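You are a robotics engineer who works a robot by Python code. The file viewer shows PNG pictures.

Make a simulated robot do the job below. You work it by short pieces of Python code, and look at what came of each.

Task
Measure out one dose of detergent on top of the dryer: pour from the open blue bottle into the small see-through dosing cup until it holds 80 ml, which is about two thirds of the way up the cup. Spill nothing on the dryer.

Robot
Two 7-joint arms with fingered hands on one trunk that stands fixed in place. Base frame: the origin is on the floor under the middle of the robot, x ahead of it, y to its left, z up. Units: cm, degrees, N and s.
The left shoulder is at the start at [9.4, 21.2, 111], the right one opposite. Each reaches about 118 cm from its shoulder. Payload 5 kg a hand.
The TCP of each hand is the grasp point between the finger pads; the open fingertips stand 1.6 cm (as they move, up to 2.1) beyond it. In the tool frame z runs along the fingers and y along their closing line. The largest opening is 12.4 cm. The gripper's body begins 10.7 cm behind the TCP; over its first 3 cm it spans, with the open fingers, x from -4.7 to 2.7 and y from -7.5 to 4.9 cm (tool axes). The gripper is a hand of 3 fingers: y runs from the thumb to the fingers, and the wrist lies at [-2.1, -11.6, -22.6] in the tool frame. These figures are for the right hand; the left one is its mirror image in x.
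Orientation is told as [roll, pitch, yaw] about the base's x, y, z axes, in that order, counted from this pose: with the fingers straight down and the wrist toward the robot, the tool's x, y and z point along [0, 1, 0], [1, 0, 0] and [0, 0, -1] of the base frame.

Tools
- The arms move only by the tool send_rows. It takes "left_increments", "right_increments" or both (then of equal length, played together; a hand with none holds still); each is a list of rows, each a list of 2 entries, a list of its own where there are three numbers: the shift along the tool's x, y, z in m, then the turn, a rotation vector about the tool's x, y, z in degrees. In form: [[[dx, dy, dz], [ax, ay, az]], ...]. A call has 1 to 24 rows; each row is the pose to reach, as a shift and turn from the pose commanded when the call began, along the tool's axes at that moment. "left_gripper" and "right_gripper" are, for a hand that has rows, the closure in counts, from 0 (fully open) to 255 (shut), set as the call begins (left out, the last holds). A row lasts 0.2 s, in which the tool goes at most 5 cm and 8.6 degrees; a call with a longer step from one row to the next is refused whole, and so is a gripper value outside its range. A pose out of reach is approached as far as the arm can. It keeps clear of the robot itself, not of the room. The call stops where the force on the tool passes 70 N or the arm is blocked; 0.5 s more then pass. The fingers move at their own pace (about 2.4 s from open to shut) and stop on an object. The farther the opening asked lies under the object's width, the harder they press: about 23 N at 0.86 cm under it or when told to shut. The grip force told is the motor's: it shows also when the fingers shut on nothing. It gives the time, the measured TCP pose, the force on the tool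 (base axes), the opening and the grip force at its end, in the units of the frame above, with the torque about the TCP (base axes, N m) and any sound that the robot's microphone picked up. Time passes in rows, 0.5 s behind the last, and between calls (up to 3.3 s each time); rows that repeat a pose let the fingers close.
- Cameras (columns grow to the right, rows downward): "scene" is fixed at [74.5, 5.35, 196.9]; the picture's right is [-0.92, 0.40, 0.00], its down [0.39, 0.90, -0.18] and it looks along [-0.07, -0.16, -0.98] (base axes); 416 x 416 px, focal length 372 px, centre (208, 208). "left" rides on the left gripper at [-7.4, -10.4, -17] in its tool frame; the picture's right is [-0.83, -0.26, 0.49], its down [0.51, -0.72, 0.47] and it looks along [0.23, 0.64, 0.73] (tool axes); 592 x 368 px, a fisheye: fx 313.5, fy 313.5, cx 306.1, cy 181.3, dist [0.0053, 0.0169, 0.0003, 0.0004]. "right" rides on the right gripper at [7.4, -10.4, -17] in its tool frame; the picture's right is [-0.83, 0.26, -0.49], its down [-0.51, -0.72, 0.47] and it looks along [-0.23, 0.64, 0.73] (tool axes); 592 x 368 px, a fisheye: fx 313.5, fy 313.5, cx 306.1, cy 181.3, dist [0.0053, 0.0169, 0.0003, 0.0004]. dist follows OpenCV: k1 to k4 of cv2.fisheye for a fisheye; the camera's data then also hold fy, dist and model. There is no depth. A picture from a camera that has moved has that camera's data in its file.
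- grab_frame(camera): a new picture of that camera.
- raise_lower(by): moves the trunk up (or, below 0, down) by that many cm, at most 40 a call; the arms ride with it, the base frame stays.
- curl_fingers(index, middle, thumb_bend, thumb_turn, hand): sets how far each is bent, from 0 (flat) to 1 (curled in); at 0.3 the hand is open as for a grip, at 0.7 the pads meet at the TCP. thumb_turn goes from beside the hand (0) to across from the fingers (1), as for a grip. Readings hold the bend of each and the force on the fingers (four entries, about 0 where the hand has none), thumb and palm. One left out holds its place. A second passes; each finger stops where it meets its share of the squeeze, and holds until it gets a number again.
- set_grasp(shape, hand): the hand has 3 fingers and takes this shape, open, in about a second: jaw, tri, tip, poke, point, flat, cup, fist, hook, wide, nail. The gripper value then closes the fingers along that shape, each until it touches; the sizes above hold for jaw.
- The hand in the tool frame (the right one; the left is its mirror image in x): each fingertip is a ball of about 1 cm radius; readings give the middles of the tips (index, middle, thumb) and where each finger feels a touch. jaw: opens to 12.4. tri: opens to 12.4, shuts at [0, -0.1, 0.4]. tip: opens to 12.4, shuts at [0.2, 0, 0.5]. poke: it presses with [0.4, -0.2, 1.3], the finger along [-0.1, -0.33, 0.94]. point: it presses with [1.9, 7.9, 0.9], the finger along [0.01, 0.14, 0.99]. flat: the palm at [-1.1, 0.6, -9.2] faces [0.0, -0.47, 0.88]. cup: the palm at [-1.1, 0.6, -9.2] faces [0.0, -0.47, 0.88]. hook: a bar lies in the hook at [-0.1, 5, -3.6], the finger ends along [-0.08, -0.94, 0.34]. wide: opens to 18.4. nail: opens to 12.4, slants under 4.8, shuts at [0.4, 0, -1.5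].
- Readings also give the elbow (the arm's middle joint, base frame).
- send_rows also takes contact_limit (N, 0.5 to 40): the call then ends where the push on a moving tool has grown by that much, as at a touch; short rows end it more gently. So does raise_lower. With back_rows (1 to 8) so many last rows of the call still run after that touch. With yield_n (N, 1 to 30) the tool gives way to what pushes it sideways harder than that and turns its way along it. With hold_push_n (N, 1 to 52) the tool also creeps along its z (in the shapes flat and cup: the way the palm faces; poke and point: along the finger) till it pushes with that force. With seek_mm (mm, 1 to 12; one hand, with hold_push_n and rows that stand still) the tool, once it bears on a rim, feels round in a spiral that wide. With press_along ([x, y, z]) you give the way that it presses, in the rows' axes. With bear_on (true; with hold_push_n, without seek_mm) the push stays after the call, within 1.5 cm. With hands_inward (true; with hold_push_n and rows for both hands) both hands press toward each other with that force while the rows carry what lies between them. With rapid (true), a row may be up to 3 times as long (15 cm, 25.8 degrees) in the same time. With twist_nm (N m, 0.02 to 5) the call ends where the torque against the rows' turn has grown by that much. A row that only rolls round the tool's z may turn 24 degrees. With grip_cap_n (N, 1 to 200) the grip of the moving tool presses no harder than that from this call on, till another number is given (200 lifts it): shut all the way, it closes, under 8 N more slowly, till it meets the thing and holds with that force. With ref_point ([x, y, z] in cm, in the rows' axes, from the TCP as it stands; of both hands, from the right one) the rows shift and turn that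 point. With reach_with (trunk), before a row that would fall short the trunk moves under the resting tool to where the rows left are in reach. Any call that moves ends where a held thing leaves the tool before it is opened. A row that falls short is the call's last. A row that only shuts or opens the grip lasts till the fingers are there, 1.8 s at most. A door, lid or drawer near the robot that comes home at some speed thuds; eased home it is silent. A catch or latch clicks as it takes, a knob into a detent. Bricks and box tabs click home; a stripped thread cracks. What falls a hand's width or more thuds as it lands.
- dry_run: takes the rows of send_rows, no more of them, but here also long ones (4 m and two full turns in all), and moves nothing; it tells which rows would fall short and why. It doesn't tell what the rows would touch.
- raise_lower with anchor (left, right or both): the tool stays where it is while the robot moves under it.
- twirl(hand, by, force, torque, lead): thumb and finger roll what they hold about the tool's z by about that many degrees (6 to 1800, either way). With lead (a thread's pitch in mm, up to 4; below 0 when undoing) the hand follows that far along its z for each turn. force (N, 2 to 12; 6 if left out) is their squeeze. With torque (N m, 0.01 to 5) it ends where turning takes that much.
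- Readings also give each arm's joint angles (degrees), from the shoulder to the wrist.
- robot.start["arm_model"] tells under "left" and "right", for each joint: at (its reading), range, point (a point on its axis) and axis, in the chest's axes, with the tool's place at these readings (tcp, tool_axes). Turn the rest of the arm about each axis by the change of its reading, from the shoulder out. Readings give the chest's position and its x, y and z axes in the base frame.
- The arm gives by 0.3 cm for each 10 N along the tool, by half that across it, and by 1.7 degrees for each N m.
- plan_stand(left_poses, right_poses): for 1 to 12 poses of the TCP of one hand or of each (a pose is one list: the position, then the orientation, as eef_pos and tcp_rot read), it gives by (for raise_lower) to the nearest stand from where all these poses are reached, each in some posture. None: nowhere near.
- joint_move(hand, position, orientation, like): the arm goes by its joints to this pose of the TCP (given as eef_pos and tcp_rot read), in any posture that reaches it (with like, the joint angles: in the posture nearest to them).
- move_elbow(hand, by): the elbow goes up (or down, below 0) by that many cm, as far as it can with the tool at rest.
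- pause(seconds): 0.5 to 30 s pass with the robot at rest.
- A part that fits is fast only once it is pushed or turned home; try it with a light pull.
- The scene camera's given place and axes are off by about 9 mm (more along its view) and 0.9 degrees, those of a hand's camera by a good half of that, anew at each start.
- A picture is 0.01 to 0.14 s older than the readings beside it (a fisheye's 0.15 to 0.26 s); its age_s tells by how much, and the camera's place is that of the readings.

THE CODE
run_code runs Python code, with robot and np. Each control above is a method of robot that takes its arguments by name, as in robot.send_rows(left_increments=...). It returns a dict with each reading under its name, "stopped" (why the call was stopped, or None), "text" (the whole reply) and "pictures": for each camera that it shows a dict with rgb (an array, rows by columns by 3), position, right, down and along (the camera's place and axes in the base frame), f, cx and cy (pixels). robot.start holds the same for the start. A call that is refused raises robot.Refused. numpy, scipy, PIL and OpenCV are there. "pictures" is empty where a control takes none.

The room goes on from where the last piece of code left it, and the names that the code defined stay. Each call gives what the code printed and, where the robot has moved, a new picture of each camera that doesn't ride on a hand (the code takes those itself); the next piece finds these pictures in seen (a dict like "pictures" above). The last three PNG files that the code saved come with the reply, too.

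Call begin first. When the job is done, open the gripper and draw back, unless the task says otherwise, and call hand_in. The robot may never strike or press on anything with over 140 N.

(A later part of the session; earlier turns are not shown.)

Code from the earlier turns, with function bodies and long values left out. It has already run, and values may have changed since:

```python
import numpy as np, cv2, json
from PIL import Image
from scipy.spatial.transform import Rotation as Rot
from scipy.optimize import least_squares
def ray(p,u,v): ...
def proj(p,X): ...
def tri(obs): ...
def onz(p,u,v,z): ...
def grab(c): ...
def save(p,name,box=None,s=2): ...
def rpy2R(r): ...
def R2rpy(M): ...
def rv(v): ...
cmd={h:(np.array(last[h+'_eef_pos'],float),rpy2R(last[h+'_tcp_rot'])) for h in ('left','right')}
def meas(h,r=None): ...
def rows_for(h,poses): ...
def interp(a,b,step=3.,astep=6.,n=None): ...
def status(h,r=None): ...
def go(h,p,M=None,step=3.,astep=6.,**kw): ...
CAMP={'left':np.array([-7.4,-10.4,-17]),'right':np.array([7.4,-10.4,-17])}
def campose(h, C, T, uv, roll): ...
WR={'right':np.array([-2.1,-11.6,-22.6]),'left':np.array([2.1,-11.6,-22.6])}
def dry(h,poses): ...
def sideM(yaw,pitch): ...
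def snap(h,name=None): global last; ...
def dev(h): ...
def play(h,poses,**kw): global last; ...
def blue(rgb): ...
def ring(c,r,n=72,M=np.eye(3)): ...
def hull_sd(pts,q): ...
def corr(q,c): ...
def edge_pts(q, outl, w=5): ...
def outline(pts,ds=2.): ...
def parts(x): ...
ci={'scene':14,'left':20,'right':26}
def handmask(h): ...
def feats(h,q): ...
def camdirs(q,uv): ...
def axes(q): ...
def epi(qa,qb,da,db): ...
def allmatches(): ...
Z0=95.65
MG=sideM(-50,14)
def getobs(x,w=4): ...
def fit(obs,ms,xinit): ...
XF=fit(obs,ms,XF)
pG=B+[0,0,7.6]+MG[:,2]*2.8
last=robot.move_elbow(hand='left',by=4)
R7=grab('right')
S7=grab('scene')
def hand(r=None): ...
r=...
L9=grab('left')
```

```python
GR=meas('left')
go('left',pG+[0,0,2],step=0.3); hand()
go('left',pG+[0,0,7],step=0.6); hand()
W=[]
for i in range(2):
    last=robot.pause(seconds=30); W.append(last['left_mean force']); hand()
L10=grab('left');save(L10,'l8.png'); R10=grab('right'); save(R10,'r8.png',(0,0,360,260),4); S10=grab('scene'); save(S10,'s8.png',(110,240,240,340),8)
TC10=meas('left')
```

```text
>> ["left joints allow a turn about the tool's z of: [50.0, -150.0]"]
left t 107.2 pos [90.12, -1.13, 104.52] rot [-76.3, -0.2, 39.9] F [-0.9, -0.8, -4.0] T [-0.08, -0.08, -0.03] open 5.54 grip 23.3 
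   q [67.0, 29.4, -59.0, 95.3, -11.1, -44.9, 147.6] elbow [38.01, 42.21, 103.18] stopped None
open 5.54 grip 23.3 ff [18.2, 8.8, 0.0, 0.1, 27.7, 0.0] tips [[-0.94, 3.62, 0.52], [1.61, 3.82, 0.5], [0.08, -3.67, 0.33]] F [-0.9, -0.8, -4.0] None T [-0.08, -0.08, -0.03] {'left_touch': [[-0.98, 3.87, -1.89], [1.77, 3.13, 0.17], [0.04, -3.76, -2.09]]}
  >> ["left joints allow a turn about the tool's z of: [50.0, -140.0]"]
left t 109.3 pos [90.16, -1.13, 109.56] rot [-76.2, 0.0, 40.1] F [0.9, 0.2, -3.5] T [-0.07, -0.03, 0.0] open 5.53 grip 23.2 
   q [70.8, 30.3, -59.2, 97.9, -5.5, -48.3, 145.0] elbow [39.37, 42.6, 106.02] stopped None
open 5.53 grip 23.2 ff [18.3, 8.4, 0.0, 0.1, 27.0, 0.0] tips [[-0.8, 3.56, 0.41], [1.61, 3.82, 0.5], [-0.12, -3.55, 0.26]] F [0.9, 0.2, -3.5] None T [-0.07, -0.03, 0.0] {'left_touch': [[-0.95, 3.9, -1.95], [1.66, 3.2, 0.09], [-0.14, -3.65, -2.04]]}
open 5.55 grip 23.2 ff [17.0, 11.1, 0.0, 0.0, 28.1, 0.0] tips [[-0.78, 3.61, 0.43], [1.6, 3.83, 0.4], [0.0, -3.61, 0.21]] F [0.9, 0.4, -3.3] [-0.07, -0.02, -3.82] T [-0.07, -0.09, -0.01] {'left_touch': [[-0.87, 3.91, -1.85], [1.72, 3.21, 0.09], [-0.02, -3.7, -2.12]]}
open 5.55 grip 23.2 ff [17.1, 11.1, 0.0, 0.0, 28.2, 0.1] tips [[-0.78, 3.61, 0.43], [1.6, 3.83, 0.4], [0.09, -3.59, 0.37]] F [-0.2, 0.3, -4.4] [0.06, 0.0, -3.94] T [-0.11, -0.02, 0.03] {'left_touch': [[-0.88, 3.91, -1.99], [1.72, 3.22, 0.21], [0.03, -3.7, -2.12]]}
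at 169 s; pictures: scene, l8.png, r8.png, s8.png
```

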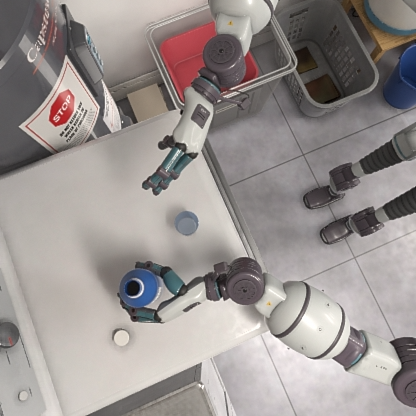

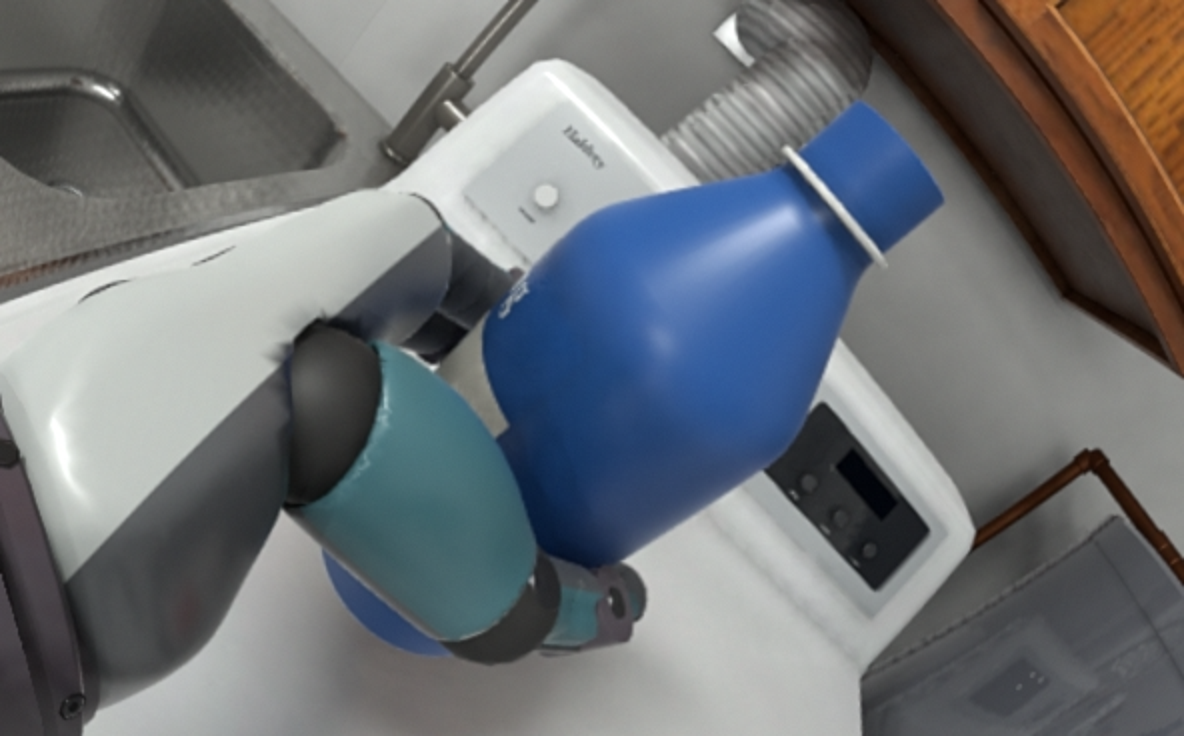

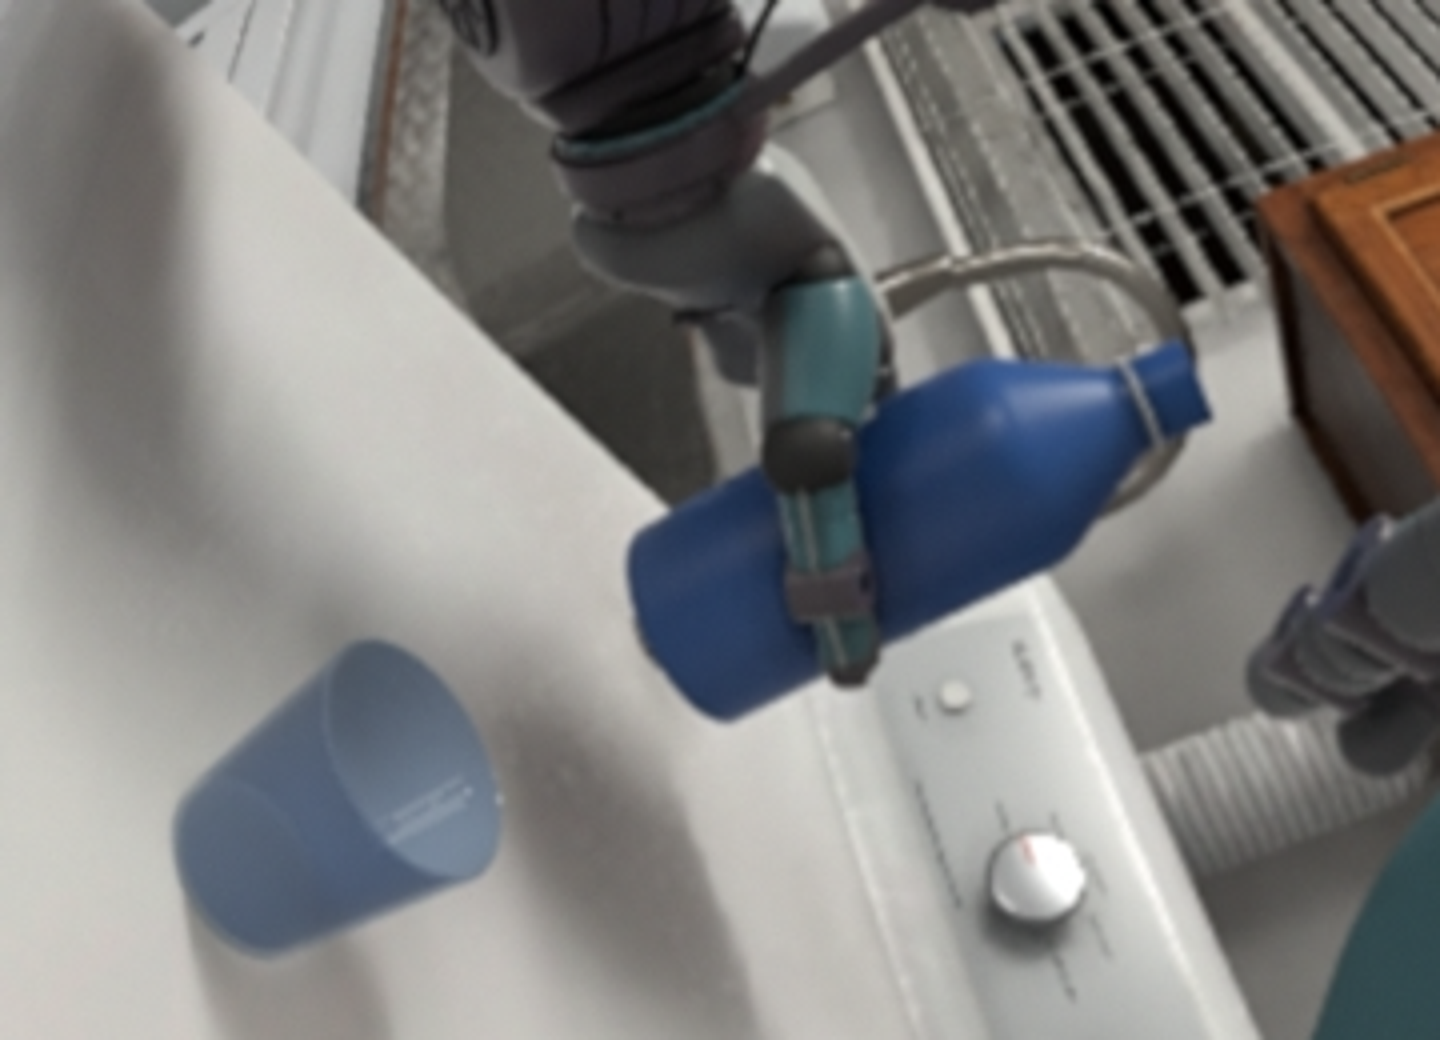

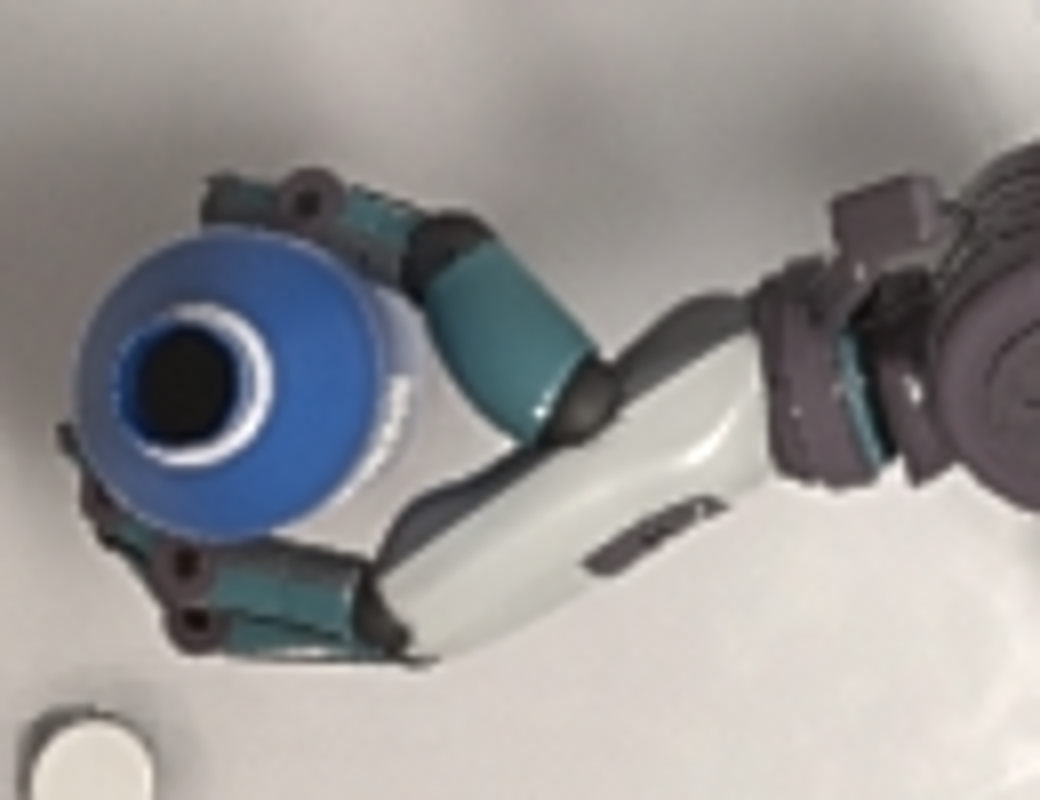

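```python
BR,BSH,BNH,BNR,BH,BRB=XF[8:14]
CUP=np.array([XF[0],XF[1],XF[2]]); CH,CRB,CRT=XF[3:6]
def cc(h,q): return corr(q,XF[ci[h]:ci[h]+6])
def frame(ax):
    ax=ax/np.linalg.norm(ax); a=np.cross(ax,[0.3,0.5,0.1]); a/=np.linalg.norm(a); return np.stack([a,np.cross(ax,a),ax],1)
def bparts(b,ax):
    M=frame(ax); ax=M[:,2]; rg=lambda h,r:ring(b+ax*h,r,72,M)
    return [np.vstack([rg(0,BRB),rg(.6,BR),rg(BSH,BR),rg(BNH,BNR)]),np.vstack([rg(BNH,BNR),rg(BH,BNR)])]
bT=GR[1].T@(np.array([XF[6],XF[7],XF[2]])-GR[0]); aT=GR[1].T@np.array([0,0,1.]); print(bT,aT)
def fit_bottle(vs,b0,a0,w=(6,4,3),prior=(0.5,0.03)):
    F=frame(a0); x=np.zeros(5)
    get=lambda x:(b0+x[:3]-7.6*(F[:,0]*x[3]+F[:,1]*x[4]),a0+F[:,0]*x[3]+F[:,1]*x[4])
    for ww in w:
        ob=[]
        for h,q in vs:
            qc=cc(h,q); pr=[proj(qc,P) for P in bparts(*get(x))]
            for k in range(2):
                ol=[o for o in outline(pr[k]) if hull_sd(pr[1-k],o[0][None])[0]>3]
                e=edge_pts(q,ol,ww if h!='scene' else 3)
                if len(e): ob.append((qc,k,e))
        def res(x):
            Ps=bparts(*get(x)); r=np.concatenate([hull_sd(proj(qc,Ps[k]),e) for qc,k,e in ob])
            return np.r_[np.sign(r)*np.sqrt(0.5*np.log1p(2*r*r)),x[:3]/prior[0],x[3:]/prior[1]]
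        s=least_squares(res,x); x=s.x
    b,a=get(x); return b,a/np.linalg.norm(a),len(s.fun),np.median(abs(s.fun))
p,M=TC10
b,a,n,e=fit_bottle([('left',L10),('right',R10),('scene',S10)],p+M@bT,M@aT); print(b,a,n,e)
bT=M.T@(b-p); aT=M.T@a; print(bT,aT,'mouth in tool',bT+aT*BH)
# retained volume against tilt
def retained(th,wall=0.12,head=0):
    z=np.linspace(0.2,BH,600); r=np.interp(z,[0,.6,BSH,BNH,BH],[BRB,BR,BR,BNR,BNR])-wall
    t=np.radians(th); rl=BNR-wall
    # height = z cos t - s sin t  < lip height + head
    s0=(z*np.cos(t)-(BH*np.cos(t)-rl*np.sin(t))-head)/np.sin(t); u=np.clip(s0/r,-1,1)
    return np.trapezoid(r*r*(np.arccos(u)-u*np.sqrt(1-u*u)),z)
for th in (1,50,60,65,70,72,74,76,78,80,82,84,86,88,90): print(th,round(retained(th)),round(retained(th,head=.3)))
```

```text
[ 7.2   0.07 -0.93] [-0.97  0.   -0.24]
[ 88.76   1.02 102.79] [ 0.   -0.01  1.  ] 348 0.3834520298273866
[ 7.13  0.32 -0.84] [-0.97 -0.   -0.23] mouth in tool [-13.14   0.28  -5.61]
1 732 732
50 720 724
60 695 706
65 670 685
70 630 651
72 608 631
74 579 606
76 542 574
78 496 532
80 446 483
82 393 432
84 339 378
86 286 324
88 233 271
90 182 218
at 169 s; pictures: none, as the robot has not moved
```

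```python
def align(a,b):
    v=np.cross(a,b); s=np.linalg.norm(v); return Rot.from_rotvec(v/max(s,1e-12)*np.arctan2(s,a@b)).as_matrix()
PSI=-15
AX=np.array([np.cos(np.radians(PSI)),np.sin(np.radians(PSI)),0]); U=np.cross(AX,[0,0,1.]); print('U',U)
MU=align(MG@aT,np.array([0,0,1.]))@MG
lipT=bT+aT*BH+MU.T@U*BNR
def pourpose(th,lip):
    M=rv(AX*th)@MU; return np.array(lip)-M@lipT,M
def lipat(h,back=0.7,side=0.): return CUP-U*back+AX*side+[0,0,h]
KEY={'thumbtip':([0,-3.7,0.4],1.1),'thumbkn':([0,-5.1,-2],1.3),'thumb2':([0,-4.9,-5.5],1.5),'wrist':(WR['left'],5.5),'cam':(CAMP['left'],2),'handbase':([1.5,-6.5,-15],3.5)}
def clear(p,M):
    o={k:round(float((p+M@np.array(v))[2]-r-Z0),1) for k,(v,r) in KEY.items()}
    P=np.vstack(bparts(p+M@bT,M@aT)); o['bottle']=round(float(P[:,2].min()-Z0),1); return o
for th,h in ((0,27),(30,23),(50,18),(60,15),(70,12),(75,10.3),(80,8.8),(84,8.4),(88,8.2),(95,8.2)):
    p,M=pourpose(th,lipat(h)); print(th,h,p,'wrist',p+M@WR['left'],clear(p,M))
print(dry('left',[pourpose(th,lipat(h,b)) for th,h,b in ((0,30,12),(30,24,5),(50,18,1),(60,15,.7),(70,12,.7),(80,8.8,.7),(95,8.2,.7))]))
cmd['right']=meas('right')
pO2,MO2=campose('right',np.array([57,-27,108.]),CUP+[0,0,4],(140,150),-22)
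print(pO2,pO2+MO2@[0,-8,0]); print(dry('right',[(pO2,MO2)]))
```

```text
U [-0.26 -0.97  0.  ]
0 27 [ 75.89  -9.7  108.76] wrist [ 52.56   0.07 111.92] {'thumbtip': 11.9, 'thumbkn': 12.3, 'thumb2': 12.9, 'wrist': 10.8, 'cam': 22.2, 'handbase': 11.6, 'bottle': 6.4}
30 23 [ 77.72  -2.89 106.59] wrist [ 53.86   4.91 111.02] {'thumbtip': 8.1, 'thumbkn': 8.5, 'thumb2': 10.1, 'wrist': 9.9, 'cam': 18.6, 'handbase': 10.8, 'bottle': 4.4}
50 18 [ 78.69   0.75 104.7 ] wrist [ 54.42   7.01 109.33] {'thumbtip': 5.4, 'thumbkn': 5.7, 'thumb2': 7.6, 'wrist': 8.2, 'cam': 14.2, 'handbase': 9.3, 'bottle': 3.4}
60 15 [ 79.06   2.13 103.7 ] wrist [ 54.58   7.61 108.22] {'thumbtip': 4.1, 'thumbkn': 4.3, 'thumb2': 6.4, 'wrist': 7.1, 'cam': 11.6, 'handbase': 8.4, 'bottle': 3.0}
70 12 [ 79.33   3.14 102.92] wrist [ 54.66   7.89 107.19] {'thumbtip': 3.1, 'thumbkn': 3.3, 'thumb2': 5.3, 'wrist': 6.0, 'cam': 9.1, 'handbase': 7.5, 'bottle': 3.1}
75 10.3 [ 79.43   3.51 102.39] wrist [ 54.66   7.9  106.48] {'thumbtip': 2.5, 'thumbkn': 2.6, 'thumb2': 4.7, 'wrist': 5.3, 'cam': 7.7, 'handbase': 6.9, 'bottle': 3.0}
80 8.8 [ 79.5    3.78 102.08] wrist [ 54.64   7.83 105.97] {'thumbtip': 2.1, 'thumbkn': 2.2, 'thumb2': 4.2, 'wrist': 4.8, 'cam': 6.4, 'handbase': 6.5, 'bottle': 3.2}
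84 8.4 [ 79.54   3.91 102.65] wrist [ 54.61   7.71 106.36] {'thumbtip': 2.7, 'thumbkn': 2.7, 'thumb2': 4.7, 'wrist': 5.2, 'cam': 6.2, 'handbase': 6.9, 'bottle': 4.1}
88 8.2 [ 79.56   3.99 103.43] wrist [ 54.56   7.54 106.94] {'thumbtip': 3.4, 'thumbkn': 3.4, 'thumb2': 5.4, 'wrist': 5.8, 'cam': 6.2, 'handbase': 7.6, 'bottle': 5.3}
95 8.2 [ 79.55   3.96 105.15] wrist [ 54.45   7.12 108.26] {'thumbtip': 5.2, 'thumbkn': 5.1, 'thumb2': 7.0, 'wrist': 7.1, 'cam': 6.6, 'handbase': 9.1, 'bottle': 6.6}
every row is in reach
left fingertips at the last pose, as now bent (base frame): [[81.6, 2.5, 107.7], [81.9, 4.8, 108.3], [77.8, 5.0, 102.0]]
[ 77.58 -22.34 107.24] [ 74.6  -27.64 102.04]
every row is in reach
right fingertips at the last pose, as now bent (base frame): [[80.0, -16.9, 111.3], [81.5, -18.7, 112.4], [75.1, -27.1, 102.6]]
at 169 s; pictures: scene
```

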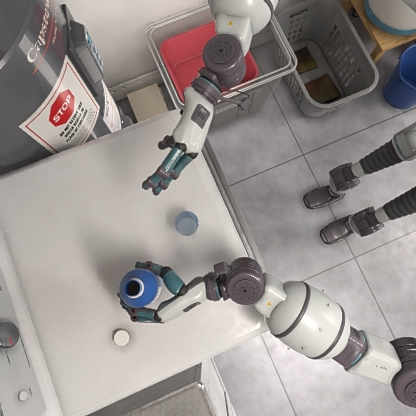

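```python
go('right',pO2,MO2,right_gripper=200)
go('left',*pourpose(0,lipat(28,13)),step=1,astep=2)
path=[pourpose(th,lipat(np.interp(th,[0,30,40],[28,23.5,21]),np.interp(th,[0,40],[13,0.7]))) for th in np.arange(2,41,2)]
play('left',path); status('left'); hand()
def look(tag='a',box=None):
    global last,LL,RR,SS,TC
    last=robot.pause(seconds=0.6); TC=meas('left')
    LL=grab('left');RR=grab('right');SS=grab('scene')
    save(LL,'l_%s.png'%tag); save(RR,'r_%s.png'%tag); save(SS,'s_%s.png'%tag,(130,180,260,310),7)
look()
```

```text
>> ["right joints allow a turn about the tool's z of: [120.0, -10.0]"]
right t 170.8 pos [77.66, -22.5, 107.52] rot [-34.3, -40.7, 60.7] F [0.1, 1.4, -0.4] T [-0.01, 0.0, -0.01] open 4.41 grip 0.0 
   q [-67.7, 113.2, 65.8, 112.8, -53.3, -19.2, 113.2] elbow [26.91, -63.91, 130.73] stopped None
  >> ["left joints allow a turn about the tool's z of: [70.0, -110.0]"]
left t 173.8 pos [78.91, 2.46, 109.66] rot [-76.7, -0.1, 40.2] F [0.6, -0.6, -3.7] T [-0.05, -0.09, 0.0] open 5.55 grip 22.4 
   q [63.0, 39.6, -57.7, 116.4, -8.9, -55.7, 147.9] elbow [32.96, 49.24, 104.47] stopped None
  >> ["left joints allow a turn about the tool's z of: [340.0, -110.0]"]
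left t 178.1 pos [77.94, -0.91, 105.81] rot [-51.1, -31.9, 32.8] F [0.6, -0.4, -3.9] T [-0.08, -0.05, 0.03] open 5.55 grip 23.1 
   q [71.3, 36.8, -71.9, 115.4, -20.3, -67.1, 121.8] elbow [37.39, 47.0, 107.21] stopped None
open 5.55 grip 23.1 ff [16.4, 10.6, 0.0, 0.0, 29.1, 0.0] tips [[-0.78, 3.61, 0.43], [1.62, 3.72, 0.37], [0.06, -3.64, 0.26]] F [0.6, -0.4, -3.9] None T [-0.08, -0.05, 0.03] {'left_touch': [[-0.98, 3.94, -1.9], [1.69, 3.23, 0.06], [-0.02, -3.63, -2.16]]}
at 179 s; pictures: scene, l_a.png, r_a.png, s_a.png
```

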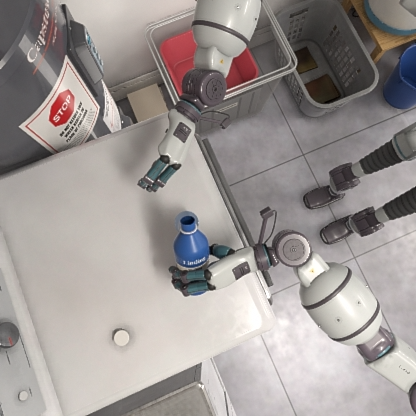

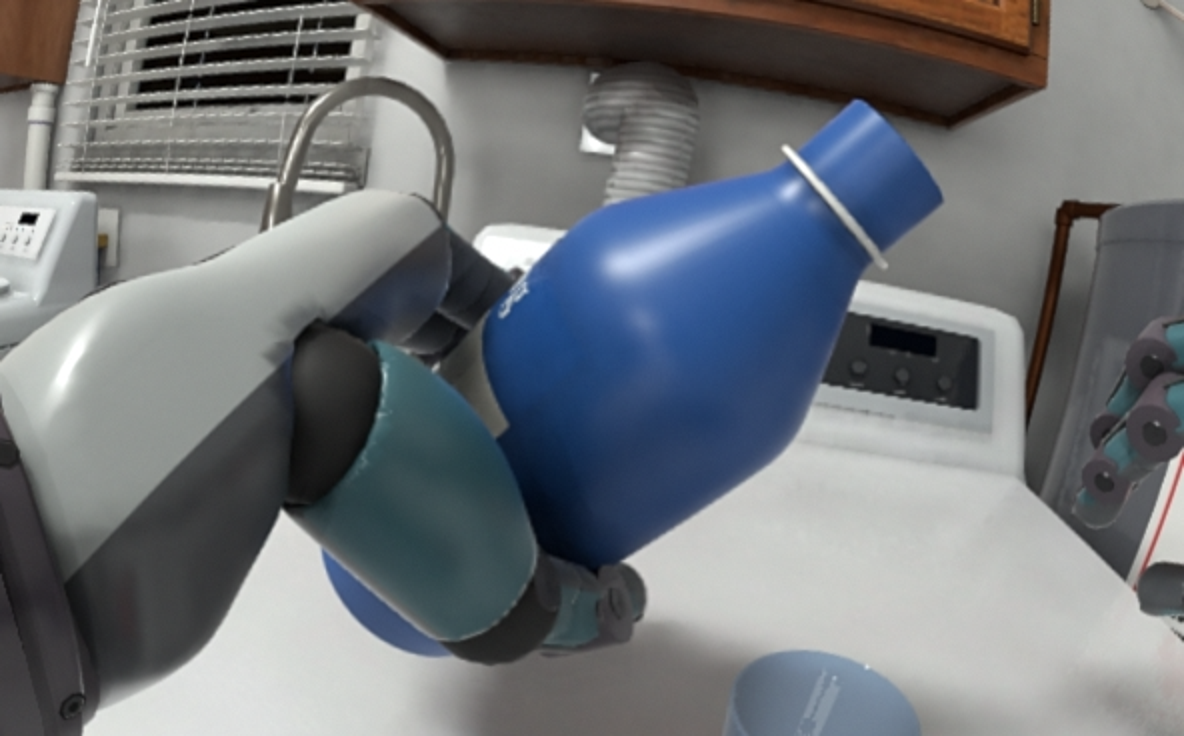

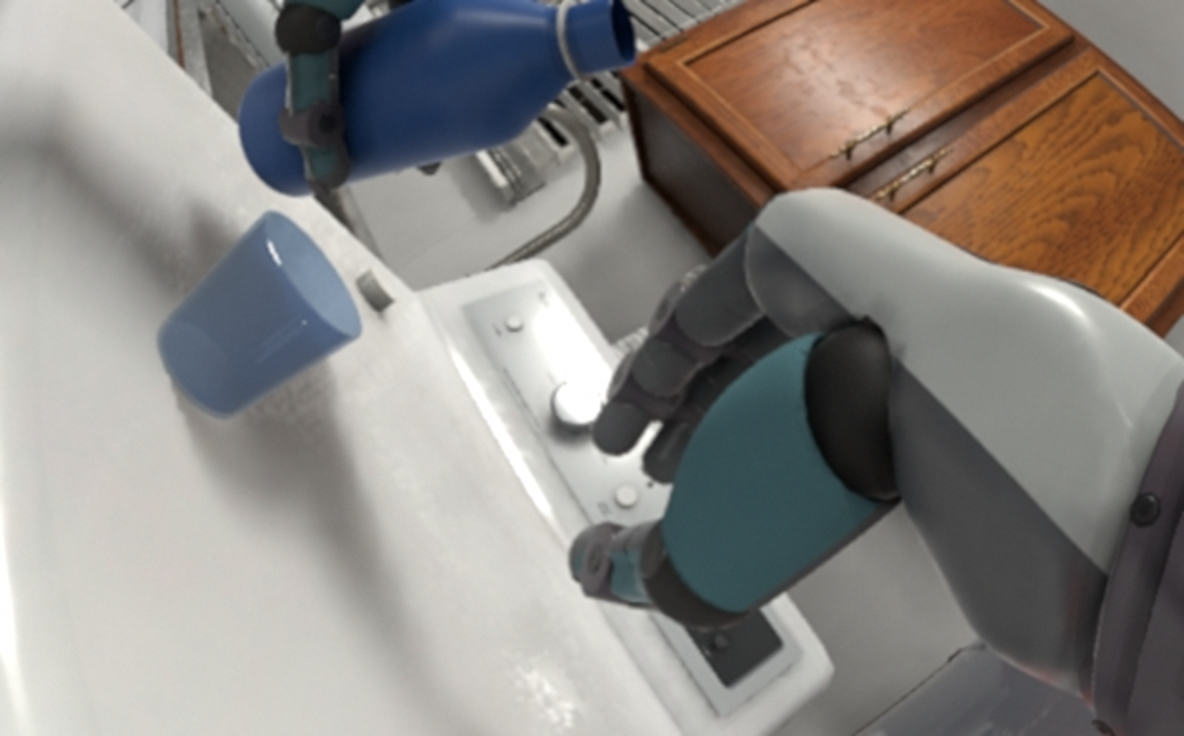

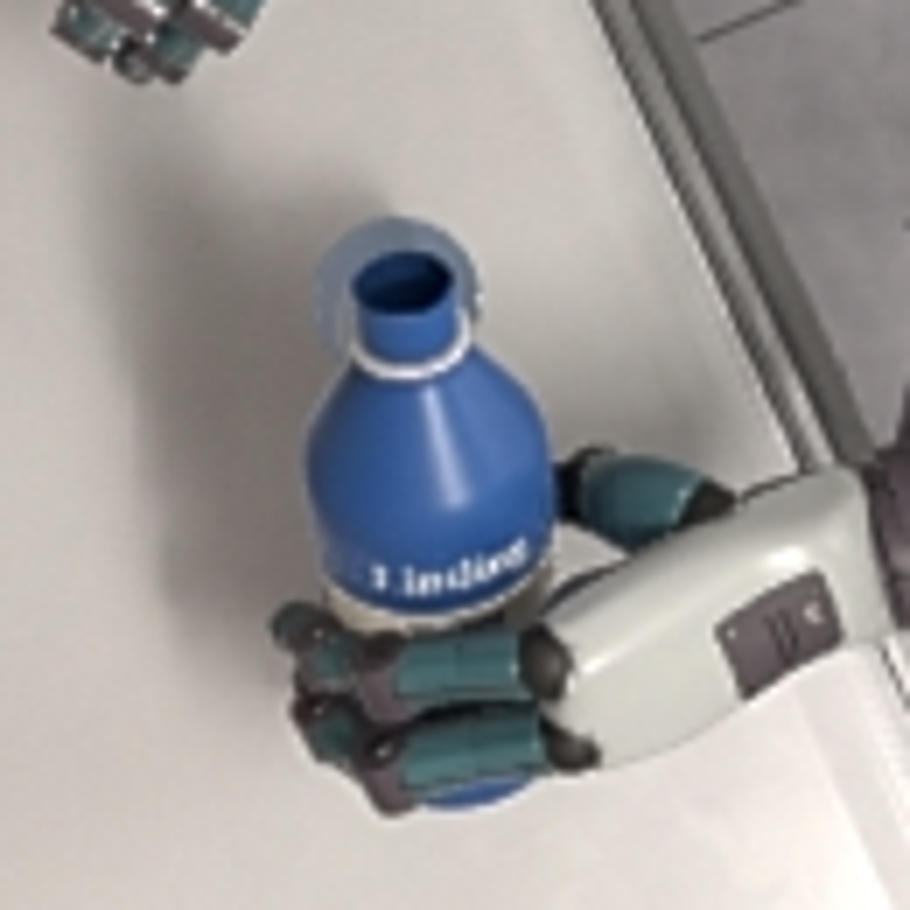

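```python
def rect(qc,T,half=7.5,N=700):
    d=T-qc['position']; D=np.linalg.norm(d); d/=D; r=np.cross(d,[0,0,1.]) if abs(d[2])<0.95 else -np.array([0,1.,0])-d*(-d[1]); r/=np.linalg.norm(r); dn=np.cross(d,r)
    v=dict(position=qc['position'],right=r,down=dn,along=d,f=N/2/half*D,cx=N/2,cy=N/2)
    gx,gy=np.meshgrid(np.arange(N),np.arange(N))
    X=qc['position']+d+((gx.ravel()-N/2)/v['f'])[:,None]*r+((gy.ravel()-N/2)/v['f'])[:,None]*dn
    uv=proj(qc,X).astype(np.float32).reshape(N,N,2)
    v['rgb']=cv2.remap(qc['rgb'],uv[...,0],uv[...,1],cv2.INTER_CUBIC); return v
def dots(v,X,col,r=1):
    for u in proj(v,X): cv2.circle(v['rgb'],(int(round(u[0])),int(round(u[1]))),r,col,-1)
def show(name='v.png',dz=6,half=8,overlay=True):
    p,M=TC; out=[]
    for h,q in (('left',LL),('right',RR)):
        v=rect(cc(h,q),CUP+[0,0,dz],half)
        if overlay:
            dots(v,ring(CUP,CRB,24),(255,0,0)); dots(v,ring(CUP+[0,0,CH],CRT,24),(255,0,0))
            dots(v,ring(p+M@(bT+aT*BH),BNR,16,frame(M@aT)),(255,255,0)); lip=p+M@lipT
            dots(v,[[lip[0],lip[1],z] for z in np.arange(CUP[2]+CH,lip[2],0.5)],(0,255,0))
        out.append(v['rgb'])
    Image.fromarray(np.hstack(out)).save(name)
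def look():
    global last,LL,RR,SS,TC
    last=robot.pause(seconds=0.6); TC=meas('left')
    LL=grab('left');RR=grab('right');SS=grab('scene')
def HH(th): return np.interp(th,[40,50,60,70,75,80,84,88],[21,17.7,14.6,11.6,10.1,8.8,8.4,8.2])
play('left',[pourpose(th,lipat(HH(th))) for th in np.arange(41,60.1,1)]); status('left'); hand()
look(); save(SS,'s_a.png',(130,180,260,310),7); save(LL,'l_a.png'); show(dz=9,half=10)
p,M=TC; b,a,n,e=fit_bottle([('left',LL),('right',RR),('scene',SS)],p+M@bT,M@aT); print(M.T@(b-p),M.T@a,n,e,'mouth',M.T@(b+a*BH-p),'tilt',np.degrees(np.arccos(a[2])))
```

```text
>> ["left joints allow a turn about the tool's z of: [330.0, -140.0]"]
left t 183.3 pos [78.89, 2.34, 103.06] rot [-32.1, -45.3, 20.8] F [-0.1, -0.4, -3.9] T [-0.11, -0.07, 0.0] open 5.55 grip 23.2 
   q [74.3, 39.1, -78.1, 113.6, -26.0, -67.2, 110.3] elbow [37.56, 48.72, 108.98] stopped None
open 5.55 grip 23.2 ff [16.3, 10.2, 0.0, 0.1, 29.3, 0.1] tips [[-0.78, 3.61, 0.43], [1.62, 3.72, 0.37], [0.06, -3.64, 0.26]] F [-0.1, -0.4, -3.9] None T [-0.11, -0.07, 0.0] {'left_touch': [[-0.92, 3.95, -1.96], [1.71, 3.14, 0.03], [-0.05, -3.72, -2.13]]}
[ 7.04  0.47 -1.01] [-0.97 -0.01 -0.23] 353 0.41827279885558094 mouth [-13.2    0.35  -5.9 ] tilt 60.04772693981846
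at 184 s; pictures: scene, s_a.png, l_a.png, v.png
```

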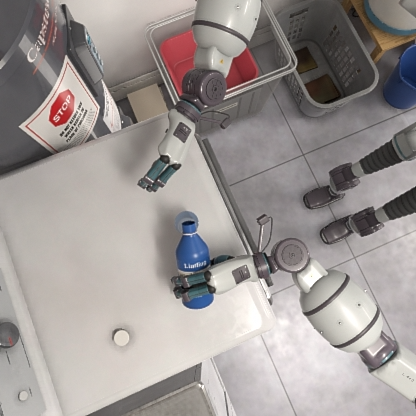

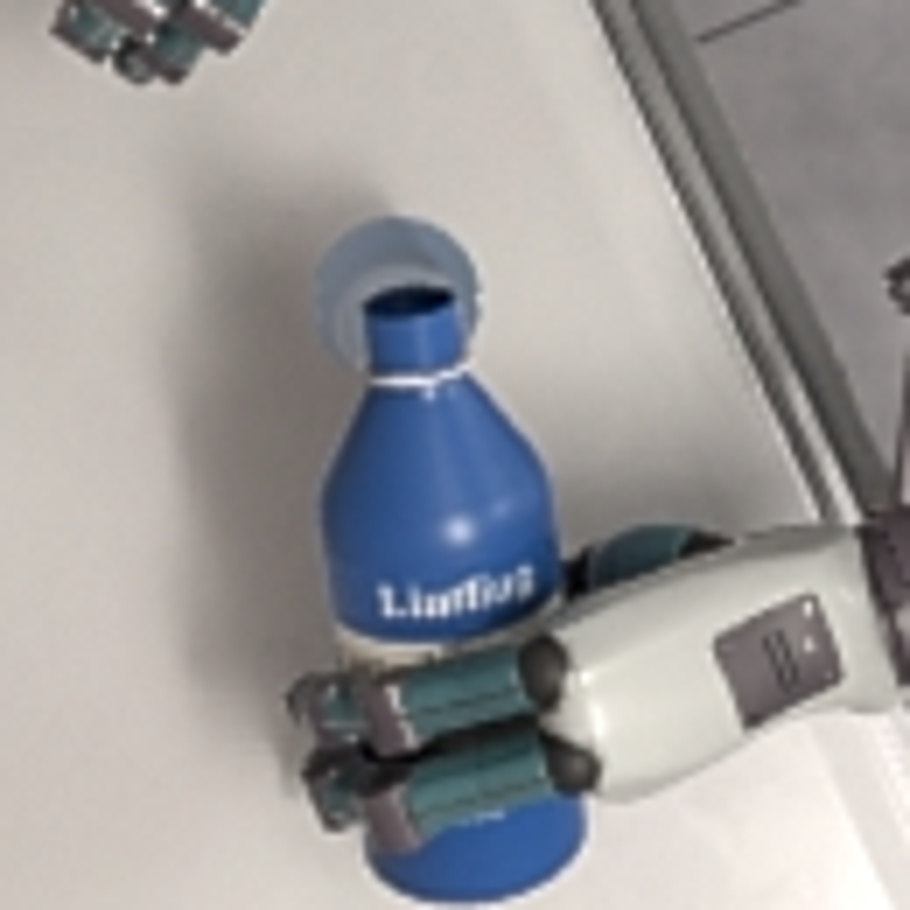

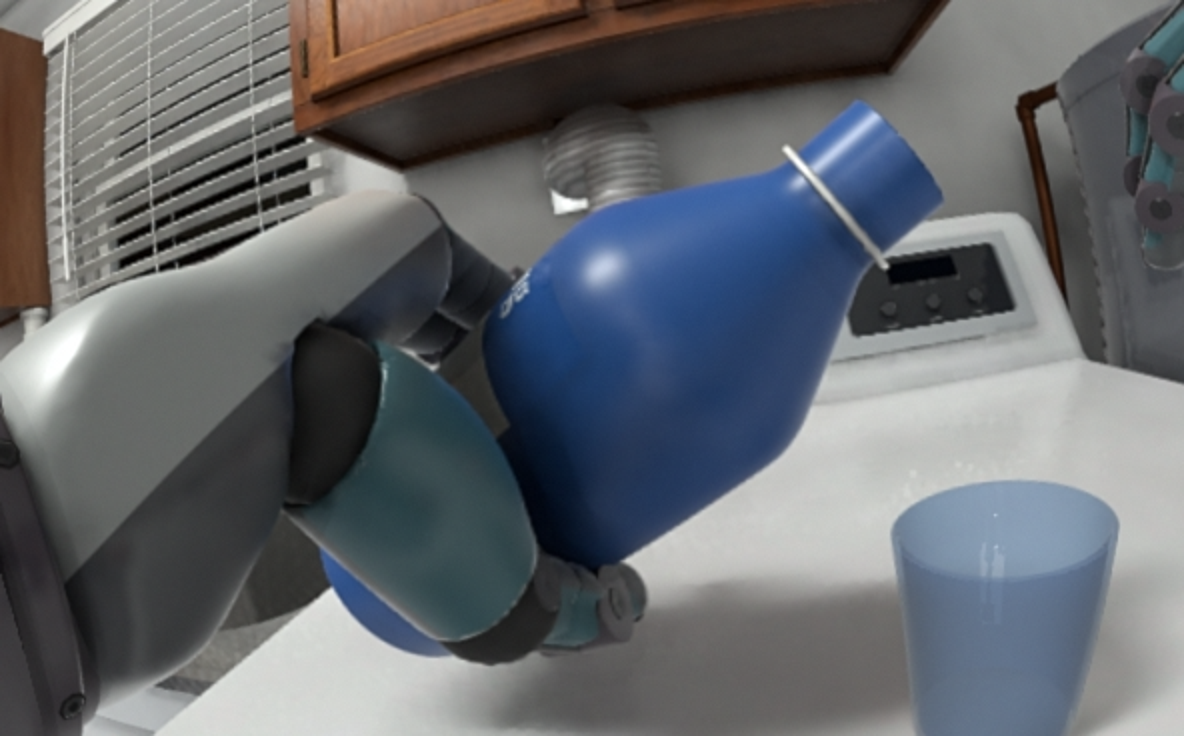

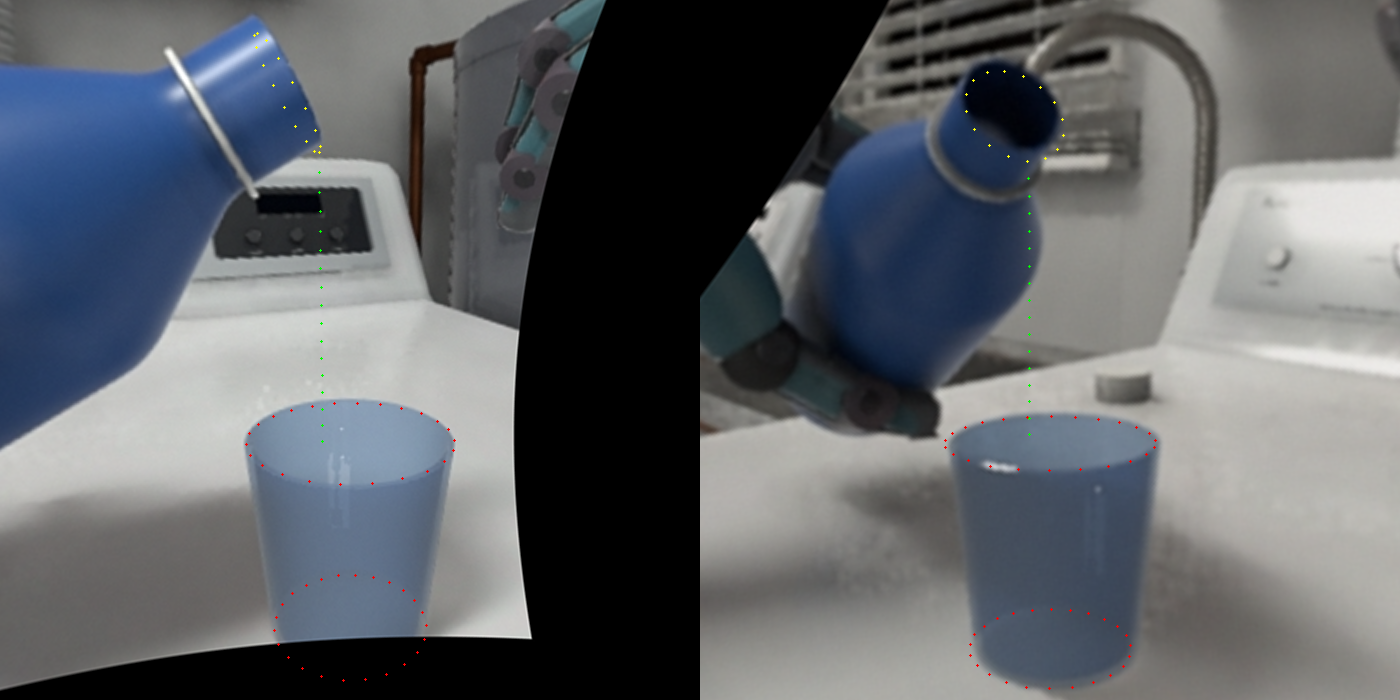

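```python
TH=60.
BACK,SIDE=0.6,0.3
def tilt(th,rate=0.5,**kw):
    global TH
    n=max(2,int(np.ceil(abs(th-TH)/rate)))
    r=play('left',[pourpose(t,lipat(HH(t),BACK,SIDE)) for t in np.linspace(TH,th,n+1)[1:]],**kw); TH=th; return r
_play=play
def play(h,poses,**kw):
    global last
    for i in range(0,len(poses),24):
        ch=poses[i:i+24]
        r=robot.send_rows(**{h+'_increments':rows_for(h,ch)},**kw); last=r
        extra=[l for l in r['text'].split('\n') if not l.startswith(('left_','right_','clock','chest','trunk travel','left joints','right joints'))]
        if extra: print('  >>',extra)
        if r['stopped']:
            cmd[h]=meas(h); print('STOPPED',r['stopped']); return r
        cmd[h]=(ch[-1][0].copy(),ch[-1][1].copy())
        dp,dw=dev(h)
        if np.linalg.norm(dp)>0.7 or np.linalg.norm(dw)>2.5: print('  DEVIATION',dp,dw)
    return r
def tile(half=6.5,N=400,dz=5.2):
    t=np.vstack([rect(cc(h,q),CUP+[0,0,dz],half,N)['rgb'] for h,q in (('left',LL),('right',RR))])
    p,M=TC; cv2.putText(t,'%.2f (%.2f) t=%.0f'%(TH,np.degrees(np.arccos((M@aT)[2])),last['clock']),(5,20),0,0.6,(255,0,0),2); return t
def info():
    p,M=TC; lip=p+M@lipT-CUP; print('TH',round(TH,2),'meas',np.degrees(np.arccos((M@aT)[2])).round(2),'lip back/side/h',np.array([-lip@U,lip@AX,lip[2]]),'t',last['clock'],'F',last.get('left_mean force'))
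ts=[]
for th in (70,72,74):
    tilt(th); robot.pause(seconds=1.5); look(); info(); ts.append(tile())
status('left'); Image.fromarray(np.hstack(ts)).save('seq.png'); save(LL,'l_a.png')
```

```text
TH 70 meas 70.15 lip back/side/h [ 0.66  0.32 11.56] t 190.4 F [0.06, -0.07, -3.71]
TH 72 meas 71.97 lip back/side/h [ 0.64  0.23 11.05] t 193.5 F [-0.09, 0.12, -4.27]
TH 74 meas 74.02 lip back/side/h [ 0.68  0.16 10.28] t 196.9 F [-0.28, 0.13, -3.97]
left t 196.9 pos [79.54, 3.39, 102.13] rot [-13.4, -51.9, 6.7] F [1.1, 1.3, -4.5] T [-0.04, -0.07, 0.01] open 5.57 grip 23.0 
   q [76.4, 39.2, -82.0, 112.1, -29.5, -68.0, 101.1] elbow [38.04, 48.55, 110.26] stopped None
at 197 s; pictures: scene, seq.png, l_a.png
```

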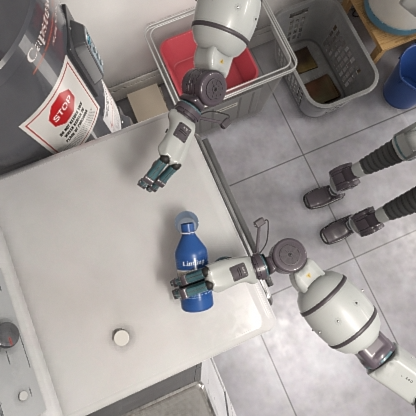

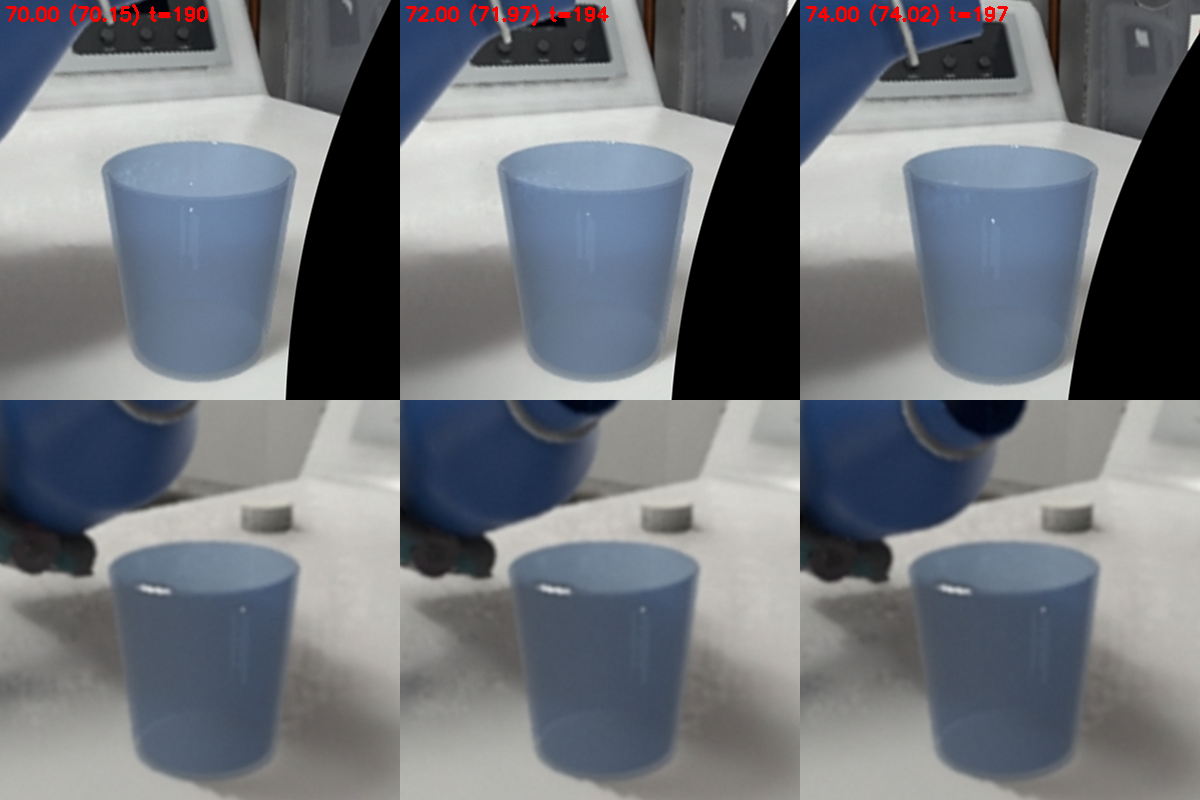

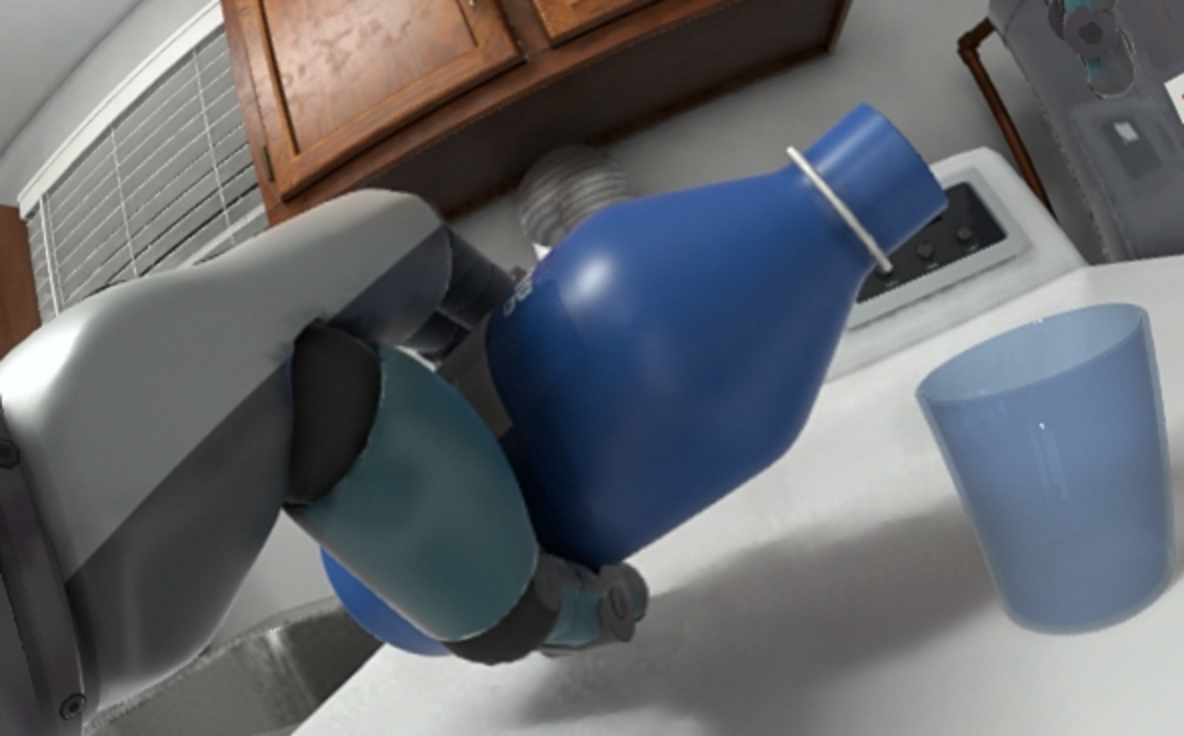

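```python
def weigh(n=2):
    global last
    w=[]
    for i in range(n):
        last=robot.pause(seconds=30); w.append(last['left_mean force'][2])
    print('weights',w,'mean',np.mean(w).round(3)); return w
W0=weigh(4)+[w[2] for w in W]; print(np.mean(W0))
ts=[]
for th in (75,76,77):
    tilt(th,0.25); robot.pause(seconds=2); look(); info(); ts.append(tile())
Image.fromarray(np.hstack(ts)).save('seq.png'); save(LL,'l_a.png')
```

```text
weights [-3.87, -3.93, -3.9, -3.85] mean -3.888
-3.8850000000000002
TH 75 meas 75.25 lip back/side/h [0.68 0.24 9.96] t 320.5 F [0.13, 0.12, -4.15]
TH 76 meas 76.23 lip back/side/h [0.61 0.13 9.73] t 324.5 F [0.24, 0.2, -3.54]
TH 77 meas 76.82 lip back/side/h [0.56 0.06 9.48] t 328.3 F [-0.15, -0.04, -3.68]
at 328 s; pictures: scene, seq.png, l_a.png
```

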